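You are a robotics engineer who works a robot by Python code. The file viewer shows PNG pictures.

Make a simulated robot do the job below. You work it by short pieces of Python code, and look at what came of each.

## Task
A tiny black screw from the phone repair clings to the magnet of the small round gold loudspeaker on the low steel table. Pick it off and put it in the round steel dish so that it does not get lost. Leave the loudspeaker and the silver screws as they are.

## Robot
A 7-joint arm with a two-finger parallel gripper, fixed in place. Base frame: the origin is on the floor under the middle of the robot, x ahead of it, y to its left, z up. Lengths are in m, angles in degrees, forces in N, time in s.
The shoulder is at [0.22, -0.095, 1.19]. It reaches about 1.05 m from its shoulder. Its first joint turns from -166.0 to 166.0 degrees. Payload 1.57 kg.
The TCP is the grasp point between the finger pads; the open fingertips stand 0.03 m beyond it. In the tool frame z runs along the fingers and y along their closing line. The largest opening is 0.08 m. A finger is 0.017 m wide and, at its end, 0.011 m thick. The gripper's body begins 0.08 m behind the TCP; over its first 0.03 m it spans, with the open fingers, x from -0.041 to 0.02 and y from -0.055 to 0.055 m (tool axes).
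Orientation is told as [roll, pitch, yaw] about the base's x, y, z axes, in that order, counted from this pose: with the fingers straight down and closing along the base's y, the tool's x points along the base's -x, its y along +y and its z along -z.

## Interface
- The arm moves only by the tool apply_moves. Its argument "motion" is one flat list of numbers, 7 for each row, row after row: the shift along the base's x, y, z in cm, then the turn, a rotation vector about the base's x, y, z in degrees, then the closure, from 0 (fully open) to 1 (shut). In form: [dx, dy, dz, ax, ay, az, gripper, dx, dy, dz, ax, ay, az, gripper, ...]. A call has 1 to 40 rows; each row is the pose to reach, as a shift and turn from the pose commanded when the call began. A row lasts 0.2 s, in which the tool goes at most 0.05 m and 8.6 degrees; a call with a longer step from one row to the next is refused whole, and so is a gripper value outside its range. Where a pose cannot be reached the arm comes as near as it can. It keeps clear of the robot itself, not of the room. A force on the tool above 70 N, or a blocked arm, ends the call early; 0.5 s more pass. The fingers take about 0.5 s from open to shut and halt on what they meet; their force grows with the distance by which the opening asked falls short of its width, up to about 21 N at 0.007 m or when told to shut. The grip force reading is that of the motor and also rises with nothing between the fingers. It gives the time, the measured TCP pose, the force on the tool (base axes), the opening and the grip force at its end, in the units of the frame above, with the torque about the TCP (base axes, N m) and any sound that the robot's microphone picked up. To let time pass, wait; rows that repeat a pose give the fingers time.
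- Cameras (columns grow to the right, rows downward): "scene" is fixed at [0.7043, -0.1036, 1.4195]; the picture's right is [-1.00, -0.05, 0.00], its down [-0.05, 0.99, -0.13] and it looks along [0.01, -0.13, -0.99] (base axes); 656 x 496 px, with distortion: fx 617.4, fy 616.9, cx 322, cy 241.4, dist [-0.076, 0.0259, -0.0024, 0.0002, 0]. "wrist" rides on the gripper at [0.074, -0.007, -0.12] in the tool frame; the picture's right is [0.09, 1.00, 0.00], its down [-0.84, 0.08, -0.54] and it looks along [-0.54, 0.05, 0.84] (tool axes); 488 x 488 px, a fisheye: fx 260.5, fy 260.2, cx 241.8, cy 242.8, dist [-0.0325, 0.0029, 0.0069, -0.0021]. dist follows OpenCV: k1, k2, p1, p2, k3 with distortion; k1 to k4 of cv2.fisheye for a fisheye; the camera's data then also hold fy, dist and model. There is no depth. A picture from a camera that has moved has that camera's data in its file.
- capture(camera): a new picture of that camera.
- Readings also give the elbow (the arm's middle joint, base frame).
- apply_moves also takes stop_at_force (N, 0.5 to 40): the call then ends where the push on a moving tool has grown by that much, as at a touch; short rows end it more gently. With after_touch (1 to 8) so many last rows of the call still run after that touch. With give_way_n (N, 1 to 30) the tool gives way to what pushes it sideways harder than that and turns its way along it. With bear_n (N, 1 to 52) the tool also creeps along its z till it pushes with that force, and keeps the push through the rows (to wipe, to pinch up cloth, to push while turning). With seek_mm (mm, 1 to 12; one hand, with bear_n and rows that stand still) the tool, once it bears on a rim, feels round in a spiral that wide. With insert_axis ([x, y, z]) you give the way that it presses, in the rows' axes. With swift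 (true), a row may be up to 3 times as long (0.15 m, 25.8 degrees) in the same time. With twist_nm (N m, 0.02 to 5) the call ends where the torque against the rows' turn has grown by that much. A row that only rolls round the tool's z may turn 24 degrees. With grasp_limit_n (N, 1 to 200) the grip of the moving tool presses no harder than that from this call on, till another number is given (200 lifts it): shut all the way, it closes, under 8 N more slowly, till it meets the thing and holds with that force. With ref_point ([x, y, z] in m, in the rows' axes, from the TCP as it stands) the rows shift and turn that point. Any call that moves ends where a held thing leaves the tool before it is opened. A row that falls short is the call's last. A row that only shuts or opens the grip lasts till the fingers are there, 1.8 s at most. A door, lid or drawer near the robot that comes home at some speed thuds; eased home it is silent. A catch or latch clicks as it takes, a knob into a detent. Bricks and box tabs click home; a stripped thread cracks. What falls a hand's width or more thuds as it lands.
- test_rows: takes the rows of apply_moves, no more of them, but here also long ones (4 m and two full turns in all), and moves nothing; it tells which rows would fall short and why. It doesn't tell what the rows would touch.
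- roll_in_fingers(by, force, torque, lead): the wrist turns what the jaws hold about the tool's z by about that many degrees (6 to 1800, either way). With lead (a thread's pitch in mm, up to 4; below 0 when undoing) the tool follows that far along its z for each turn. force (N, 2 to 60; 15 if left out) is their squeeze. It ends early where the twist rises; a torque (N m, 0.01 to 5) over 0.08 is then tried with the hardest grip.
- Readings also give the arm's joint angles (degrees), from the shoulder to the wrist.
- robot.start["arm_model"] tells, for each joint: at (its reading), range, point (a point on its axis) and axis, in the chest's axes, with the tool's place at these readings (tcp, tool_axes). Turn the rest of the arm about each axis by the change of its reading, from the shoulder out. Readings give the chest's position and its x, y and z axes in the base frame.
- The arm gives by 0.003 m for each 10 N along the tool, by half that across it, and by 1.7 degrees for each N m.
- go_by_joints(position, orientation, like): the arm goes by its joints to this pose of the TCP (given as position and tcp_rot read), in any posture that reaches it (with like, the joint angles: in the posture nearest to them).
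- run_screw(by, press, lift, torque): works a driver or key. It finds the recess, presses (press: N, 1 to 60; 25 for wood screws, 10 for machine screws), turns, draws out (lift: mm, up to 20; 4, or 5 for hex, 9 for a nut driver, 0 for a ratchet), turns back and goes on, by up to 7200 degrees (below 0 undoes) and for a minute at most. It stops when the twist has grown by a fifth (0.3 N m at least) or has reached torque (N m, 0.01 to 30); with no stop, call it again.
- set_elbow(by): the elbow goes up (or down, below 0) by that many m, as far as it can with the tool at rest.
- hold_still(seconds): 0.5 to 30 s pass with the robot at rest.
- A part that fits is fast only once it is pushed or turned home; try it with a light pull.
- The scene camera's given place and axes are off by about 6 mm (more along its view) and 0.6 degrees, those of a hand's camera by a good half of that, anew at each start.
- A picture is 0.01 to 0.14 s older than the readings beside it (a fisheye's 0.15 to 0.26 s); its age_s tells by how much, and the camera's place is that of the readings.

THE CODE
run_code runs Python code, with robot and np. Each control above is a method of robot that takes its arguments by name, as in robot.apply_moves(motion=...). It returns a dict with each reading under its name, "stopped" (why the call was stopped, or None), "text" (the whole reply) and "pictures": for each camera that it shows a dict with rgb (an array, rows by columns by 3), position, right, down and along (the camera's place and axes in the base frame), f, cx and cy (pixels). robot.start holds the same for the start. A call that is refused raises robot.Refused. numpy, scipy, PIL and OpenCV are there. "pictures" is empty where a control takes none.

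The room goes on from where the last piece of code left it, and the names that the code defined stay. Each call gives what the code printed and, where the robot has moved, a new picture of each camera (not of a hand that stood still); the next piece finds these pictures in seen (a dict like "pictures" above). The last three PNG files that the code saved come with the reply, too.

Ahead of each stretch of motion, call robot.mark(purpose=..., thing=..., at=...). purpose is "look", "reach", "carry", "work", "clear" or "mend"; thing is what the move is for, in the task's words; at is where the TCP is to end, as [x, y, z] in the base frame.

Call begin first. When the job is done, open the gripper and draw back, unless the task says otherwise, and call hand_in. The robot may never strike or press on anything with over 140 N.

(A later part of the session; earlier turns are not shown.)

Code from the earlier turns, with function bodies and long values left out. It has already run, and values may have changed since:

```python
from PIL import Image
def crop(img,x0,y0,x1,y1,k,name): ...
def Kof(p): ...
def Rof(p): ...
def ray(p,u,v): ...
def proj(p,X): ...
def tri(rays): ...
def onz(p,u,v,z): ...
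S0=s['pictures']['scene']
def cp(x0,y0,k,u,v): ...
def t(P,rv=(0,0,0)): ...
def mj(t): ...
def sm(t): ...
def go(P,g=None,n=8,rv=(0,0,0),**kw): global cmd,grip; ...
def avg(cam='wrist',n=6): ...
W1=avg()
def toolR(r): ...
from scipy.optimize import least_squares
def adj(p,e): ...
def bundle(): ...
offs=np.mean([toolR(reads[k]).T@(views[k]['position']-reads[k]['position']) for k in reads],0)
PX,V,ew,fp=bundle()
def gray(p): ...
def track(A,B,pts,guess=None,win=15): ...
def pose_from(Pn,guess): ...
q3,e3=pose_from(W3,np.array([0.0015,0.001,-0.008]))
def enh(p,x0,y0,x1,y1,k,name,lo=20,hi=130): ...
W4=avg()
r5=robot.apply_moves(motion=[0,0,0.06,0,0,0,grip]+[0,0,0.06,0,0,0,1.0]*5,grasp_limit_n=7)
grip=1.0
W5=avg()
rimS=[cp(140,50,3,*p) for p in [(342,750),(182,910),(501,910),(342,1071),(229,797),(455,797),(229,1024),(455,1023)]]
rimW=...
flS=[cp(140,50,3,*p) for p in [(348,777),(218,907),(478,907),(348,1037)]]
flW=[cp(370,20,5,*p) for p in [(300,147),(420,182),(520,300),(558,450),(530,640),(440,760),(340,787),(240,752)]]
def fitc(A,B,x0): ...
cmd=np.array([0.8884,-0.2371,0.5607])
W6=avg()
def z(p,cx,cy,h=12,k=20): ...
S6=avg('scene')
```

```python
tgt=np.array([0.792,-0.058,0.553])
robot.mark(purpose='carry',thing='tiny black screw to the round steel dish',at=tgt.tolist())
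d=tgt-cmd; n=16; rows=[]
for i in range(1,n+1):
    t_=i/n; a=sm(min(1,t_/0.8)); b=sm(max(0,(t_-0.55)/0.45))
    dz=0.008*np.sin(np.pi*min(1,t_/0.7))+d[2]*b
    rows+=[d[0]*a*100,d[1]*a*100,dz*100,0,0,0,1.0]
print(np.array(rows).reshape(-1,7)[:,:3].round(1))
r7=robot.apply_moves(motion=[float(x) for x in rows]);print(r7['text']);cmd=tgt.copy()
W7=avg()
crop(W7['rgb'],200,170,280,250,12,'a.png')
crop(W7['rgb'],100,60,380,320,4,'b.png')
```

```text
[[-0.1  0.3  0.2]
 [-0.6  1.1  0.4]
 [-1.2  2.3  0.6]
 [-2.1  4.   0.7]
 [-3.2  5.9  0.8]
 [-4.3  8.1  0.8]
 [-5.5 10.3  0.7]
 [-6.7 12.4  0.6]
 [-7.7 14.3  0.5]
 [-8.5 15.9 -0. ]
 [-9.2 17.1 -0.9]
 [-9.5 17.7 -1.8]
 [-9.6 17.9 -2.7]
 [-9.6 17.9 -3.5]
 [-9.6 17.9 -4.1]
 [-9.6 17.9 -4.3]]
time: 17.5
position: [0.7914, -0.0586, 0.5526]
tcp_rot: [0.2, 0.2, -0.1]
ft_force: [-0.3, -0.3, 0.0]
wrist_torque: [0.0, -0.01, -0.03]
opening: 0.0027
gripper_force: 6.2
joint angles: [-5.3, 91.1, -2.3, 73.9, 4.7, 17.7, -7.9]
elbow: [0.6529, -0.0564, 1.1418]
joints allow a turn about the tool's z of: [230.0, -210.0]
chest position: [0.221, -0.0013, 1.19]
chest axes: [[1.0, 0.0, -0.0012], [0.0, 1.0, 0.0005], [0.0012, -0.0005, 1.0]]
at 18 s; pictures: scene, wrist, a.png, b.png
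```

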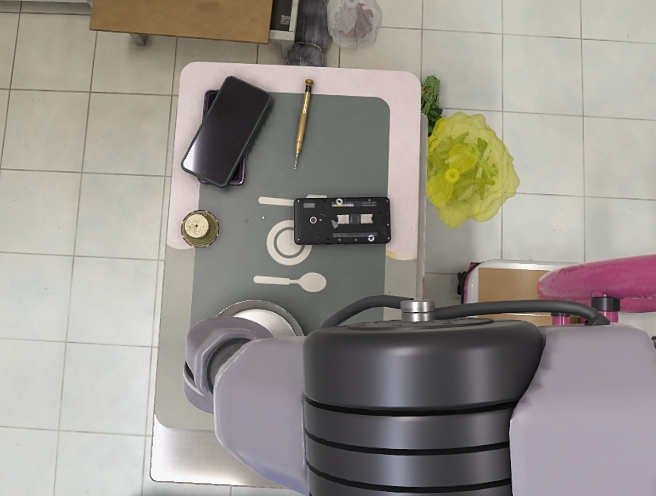

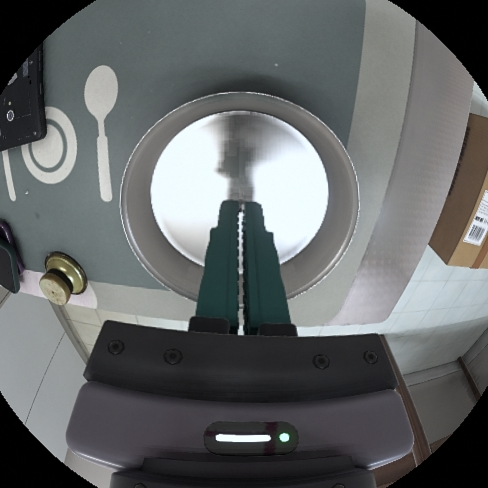

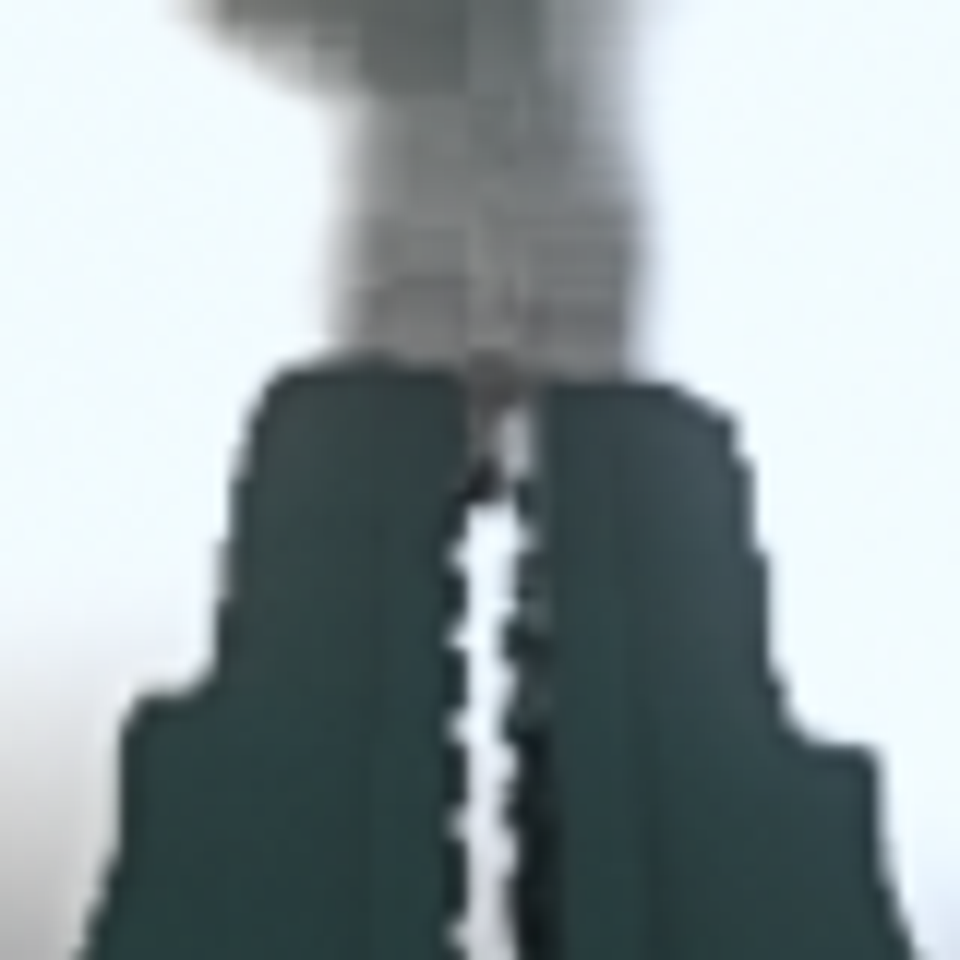

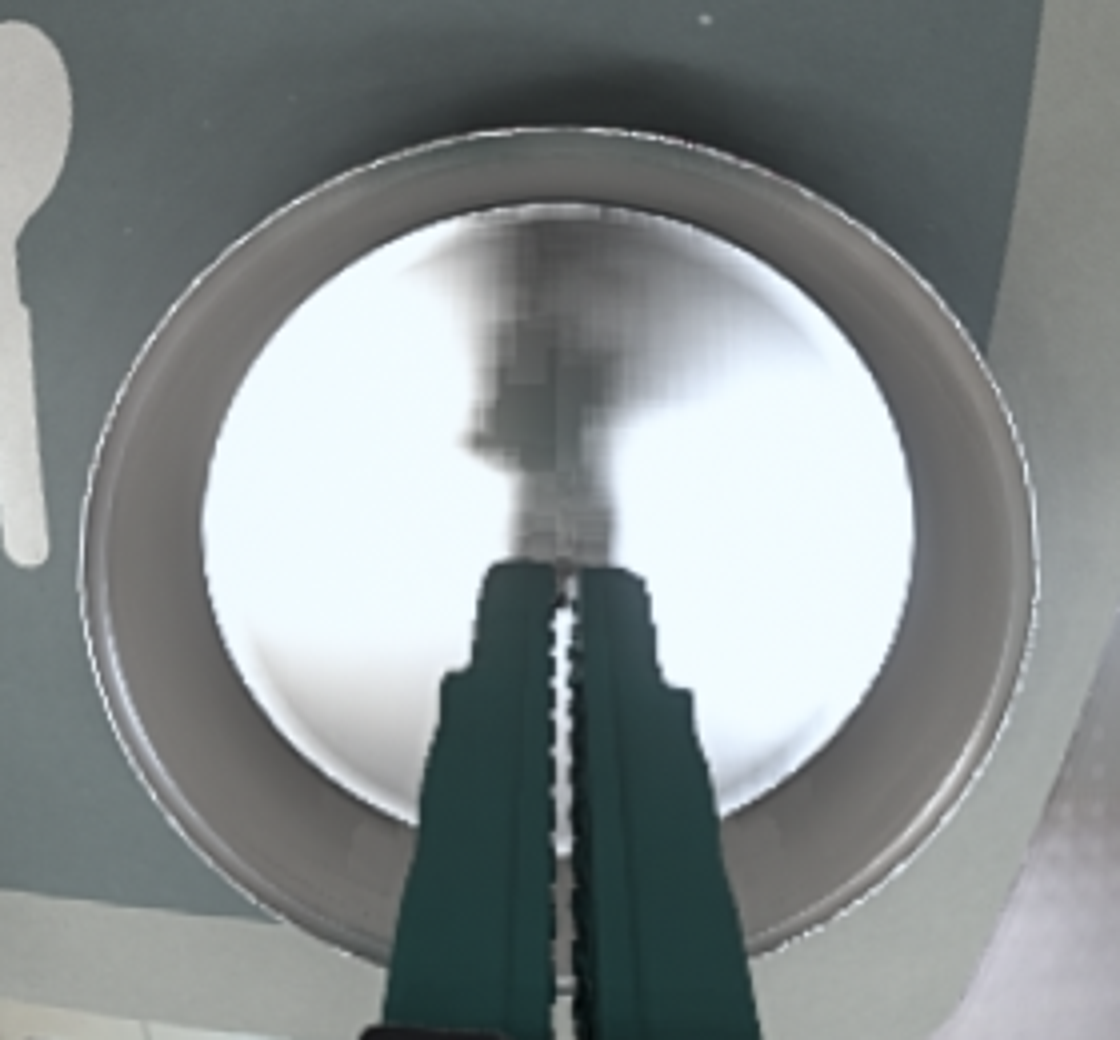

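```python
robot.mark(purpose='carry',thing='tiny black screw into the round steel dish',at=[0.792,-0.058,0.534])
zs=[0.25,0.55,0.8,1.0]+list(np.arange(1.12,2.7,0.1))
rows=[]
for z_ in zs: rows+=[0,0,-z_,0,0,0,1.0]
r8=robot.apply_moves(motion=[float(x) for x in rows],stop_at_force=2.5);print(r8['text'])
W8=avg()
crop(W8['rgb'],200,170,280,250,12,'a.png')
```

```text
time: 19.1
position: [0.7901, -0.0584, 0.5433]
tcp_rot: [0.3, 0.2, -0.1]
ft_force: [0.5, -0.1, 0.6]
wrist_torque: [0.01, -0.02, 0.02]
opening: 0.0027
gripper_force: 6.0
joint angles: [-5.2, 92.4, -2.3, 72.5, 4.7, 17.8, -7.9]
elbow: [0.651, -0.0566, 1.1312]
joints allow a turn about the tool's z of: [230.0, -210.0]
chest position: [0.221, -0.0013, 1.19]
chest axes: [[1.0, 0.0, -0.0011], [0.0, 1.0, 0.0004], [0.0011, -0.0004, 1.0]]
stopped in row 6: the force on the tool changed by as much as was asked; the commanded pose now lies on the row's line, as far along as the tool got
at 19 s; pictures: scene, wrist, a.png
```

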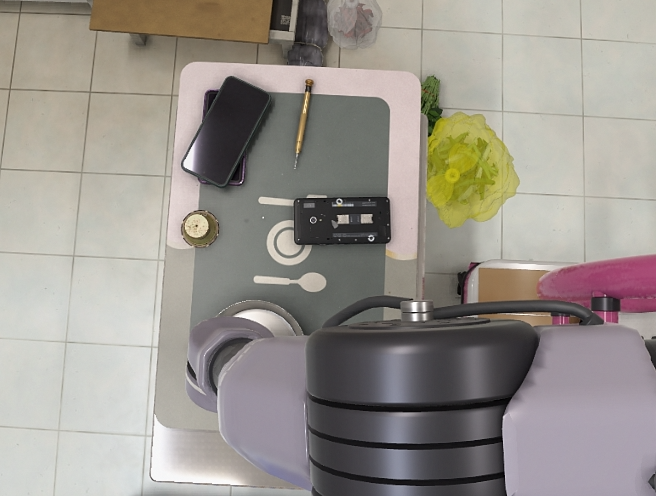

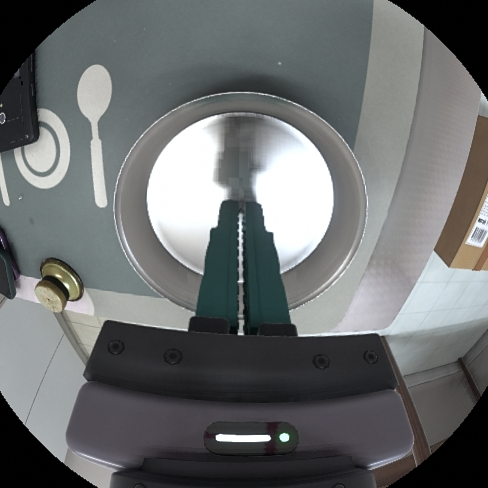

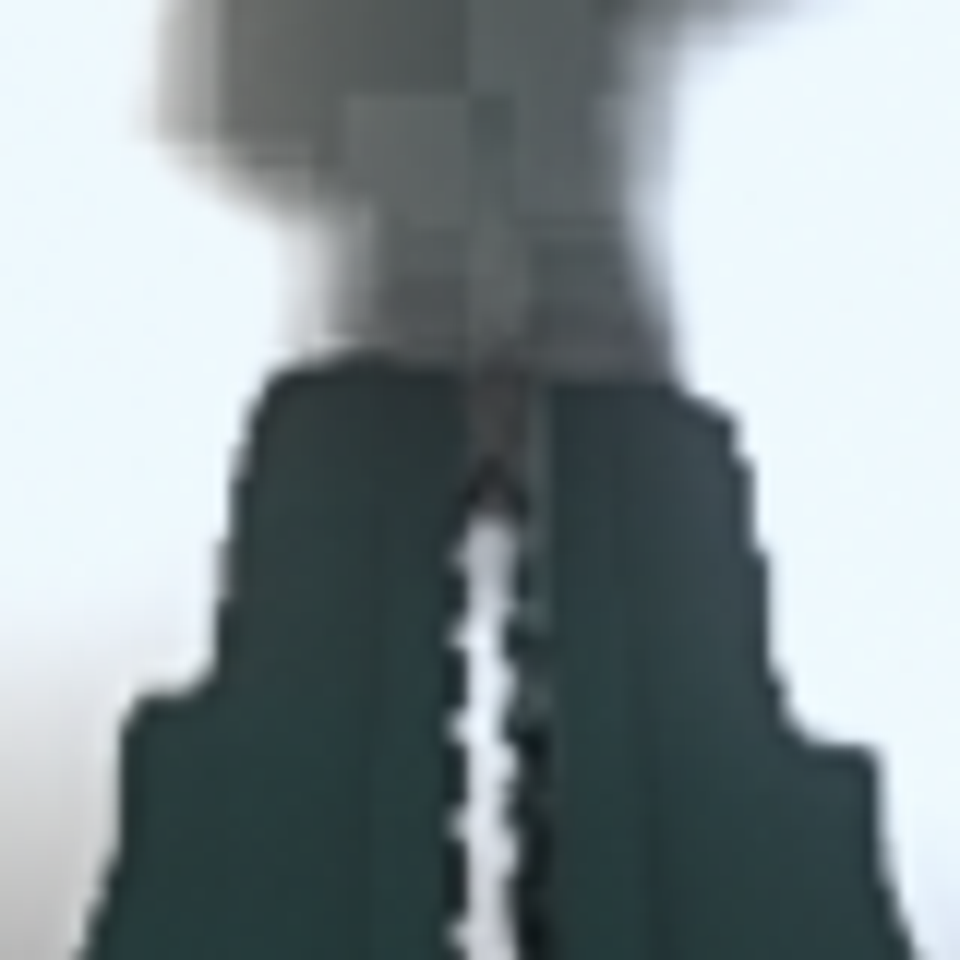

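```python
def edge_pts(p,c,r0,r1,angs):
    from scipy.ndimage import map_coordinates
    g=np.asarray(p['rgb'],float).mean(2);out=[]
    for a in np.radians(angs):
        rr=np.arange(r0,r1,0.25);v=map_coordinates(g,[c[1]+rr*np.sin(a),c[0]+rr*np.cos(a)],order=1);i=np.argmin(np.gradient(v))
        out.append((c[0]+rr[i]*np.cos(a),c[1]+rr[i]*np.sin(a)))
    return out
eS=edge_pts(S0,(255.5,352),37,49,range(0,360,20))
for nm,Wk,rk in(('W7',W7,r7),('W8',W8,r8)):
    q=dict(Wk);q['position']=np.array(rk['position'])+toolR(rk)@offs;q=adj(q,ew)
    eW=edge_pts(Wk,(240,195),72,102,[0,15,30,45,135,150,165,180,195,210,225,240,315,330,345])
    def f(x): return np.r_[[np.linalg.norm(onz(V['S0'],*p,x[2])[:2]-x[4:6])-x[3] for p in eS],[np.linalg.norm(onz(q,*p,x[2])[:2]-x[:2])-x[3] for p in eW]]
    so=least_squares(f,[0.79,-0.058,0.51,0.063,0.79,-0.058]);print(nm,so.x.round(4),np.abs(so.fun).max().round(4),'tip z',rk['position'][2]-0.03)
```

```text
W7 [ 0.7926 -0.0589  0.5067  0.0632  0.7921 -0.0584] 0.0014 tip z 0.5226
W8 [ 0.7917 -0.0582  0.5085  0.0631  0.792  -0.0585] 0.0014 tip z 0.5133
at 19 s; pictures: none, as the robot has not moved
```

```python
robot.mark(purpose='clear',thing='tiny black screw in the round steel dish',at=[0.7905,-0.0584,0.545])
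rows=[0,0,0.03,0,0,0,0.92, 0,0,0.06,0,0,0,0.87, 0,0,0.1,0,0,0,0.8, 0,0,0.15,0,0,0,0.7]
r9=robot.apply_moves(motion=rows);print(r9['text']);grip=0.7
W9=avg()
crop(W9['rgb'],200,170,280,250,12,'a.png')
```

```text
time: 20.5
position: [0.7913, -0.0577, 0.5451]
tcp_rot: [0.3, 0.2, -0.1]
ft_force: [0.7, -0.9, 0.3]
wrist_torque: [0.02, -0.02, -0.01]
opening: 0.0235
gripper_force: 0.0
joint angles: [-5.1, 92.2, -2.1, 72.9, 4.7, 17.5, -8.0]
elbow: [0.6493, -0.0555, 1.1308]
joints allow a turn about the tool's z of: [230.0, -210.0]
chest position: [0.221, -0.0013, 1.19]
chest axes: [[1.0, 0.0, -0.0012], [0.0, 1.0, 0.0004], [0.0012, -0.0004, 1.0]]
at 21 s; pictures: scene, wrist, a.png
```

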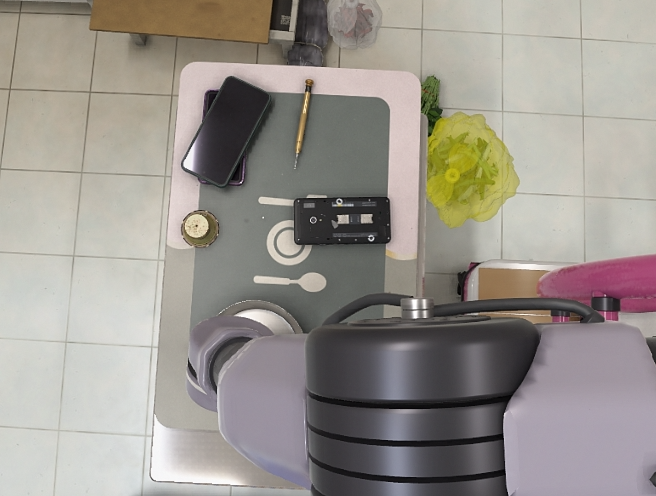

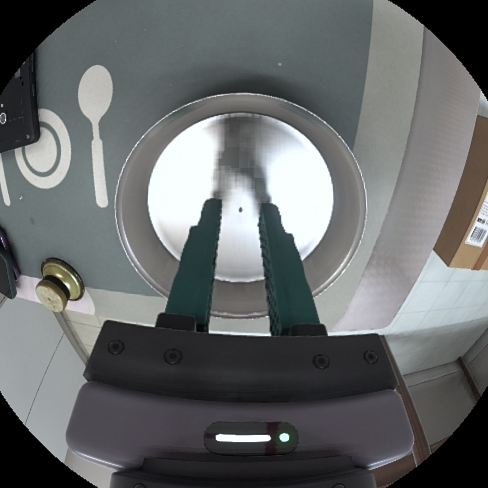

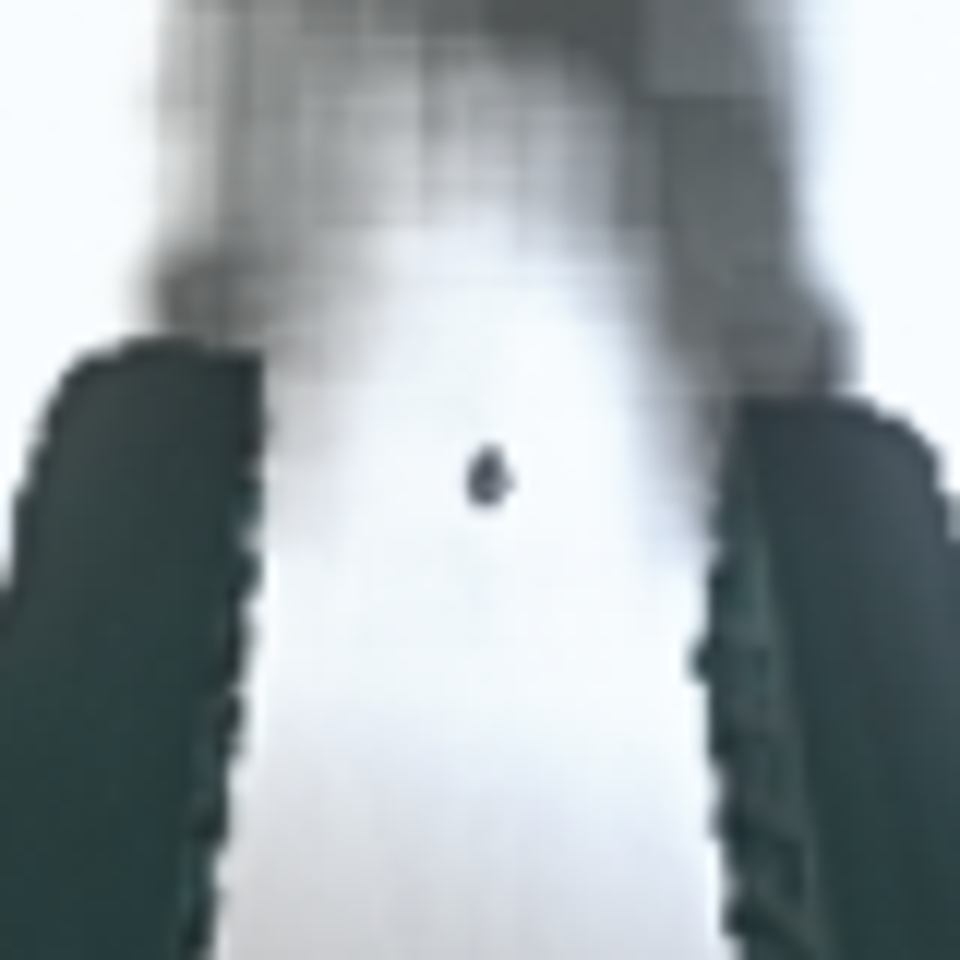

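```python
robot.mark(purpose='clear',thing='round steel dish',at=[0.761,-0.058,0.685])
rows=[];n=9
for i in range(1,n+1):
    t_=i/n; rows+=[-3*sm(max(0,(t_-0.35)/0.65)),0,14*sm(t_),0,0,0,0.7*(1-sm(max(0,(t_-0.3)/0.7)))]
r10=robot.apply_moves(motion=[float(x) for x in rows]);print(r10['text'])
W10=avg();S10=avg('scene')
crop(W10['rgb'],170,130,310,260,7,'a.png')
Image.fromarray(np.hstack([np.asarray(S0['rgb'])[60:290,165:400],S10['rgb'][60:290,165:400].astype(np.uint8)])).resize((1410,690),Image.BICUBIC).save('b.png')
```

```text
time: 22.8
position: [0.7616, -0.059, 0.6861]
tcp_rot: [0.1, -0.1, -0.1]
ft_force: [0.1, -0.6, 0.8]
wrist_torque: [0.01, -0.01, 0.01]
opening: 0.0797
gripper_force: 0.1
joint angles: [-5.3, 72.6, -1.8, 96.2, 5.5, 13.0, -6.9]
elbow: [0.645, -0.0598, 1.281]
joints allow a turn about the tool's z of: [240.0, -220.0]
chest position: [0.2209, -0.0013, 1.19]
chest axes: [[1.0, 0.0, -0.0011], [0.0, 1.0, 0.0004], [0.0011, -0.0004, 1.0]]
at 23 s; pictures: scene, wrist, a.png, b.png
```

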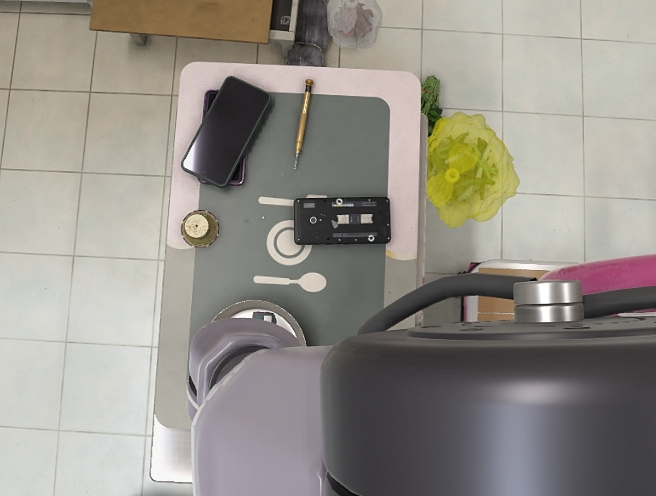

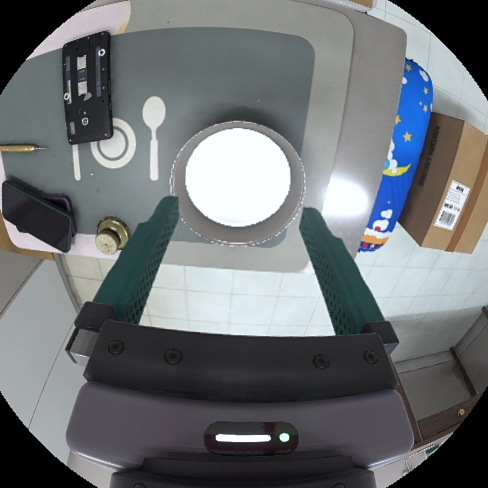

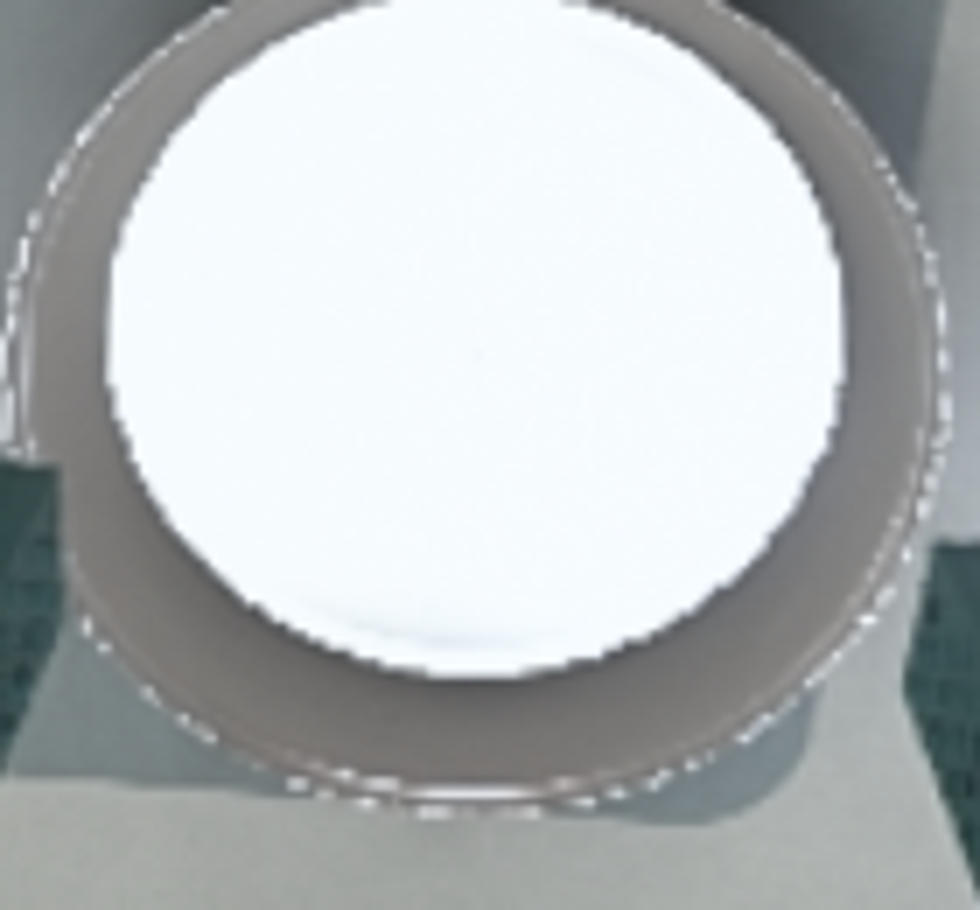

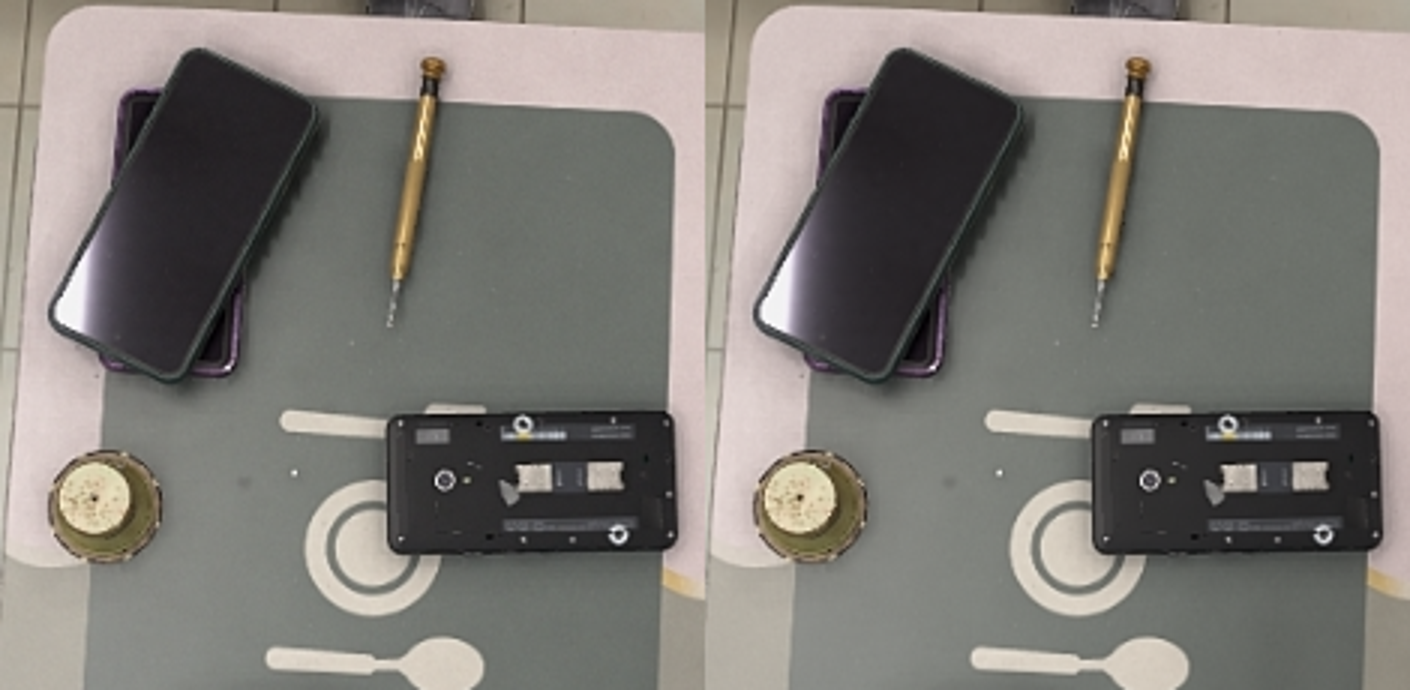

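```python
def cam(Wk,rk):
    q=dict(Wk);q['position']=np.array(rk['position'])+toolR(rk)@offs;return adj(q,ew)
X=onz(cam(W9,r9),*cp(200,170,12,487,478),0.514);print(X,proj(cam(W10,r10),X))
Wa=avg(n=16);g=Wa['rgb'].mean(2);sub=g[160:200,215:262];i=np.unravel_index(sub.argmin(),sub.shape)
print('darkest',i[1]+215,i[0]+160,sub.min().round(1),'median',np.median(sub).round(1),'sd',sub.std().round(2))
m=np.median(sub);crop(np.clip((np.dstack([g]*3)-(m-8))/10*255,0,255),205,150,275,210,12,'a.png')
```

```text
[ 0.79172333 -0.05720883  0.514     ] [[239.44032586 180.48039844]]
darkest 238 180 247.0 median 251.5 sd 0.18
at 23 s; pictures: a.png
```

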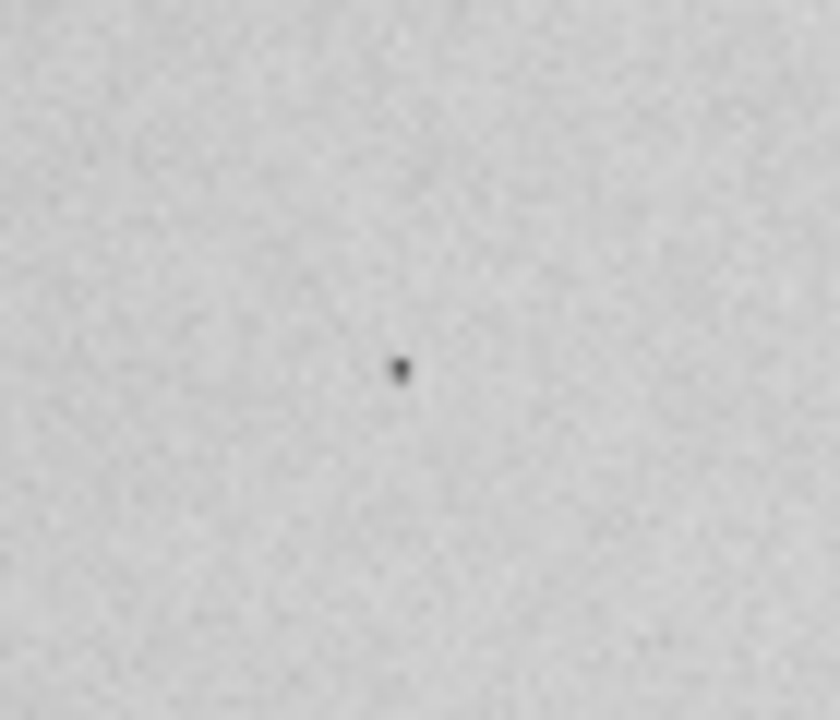

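Request:
hand_in()

```text
Handed in.
```

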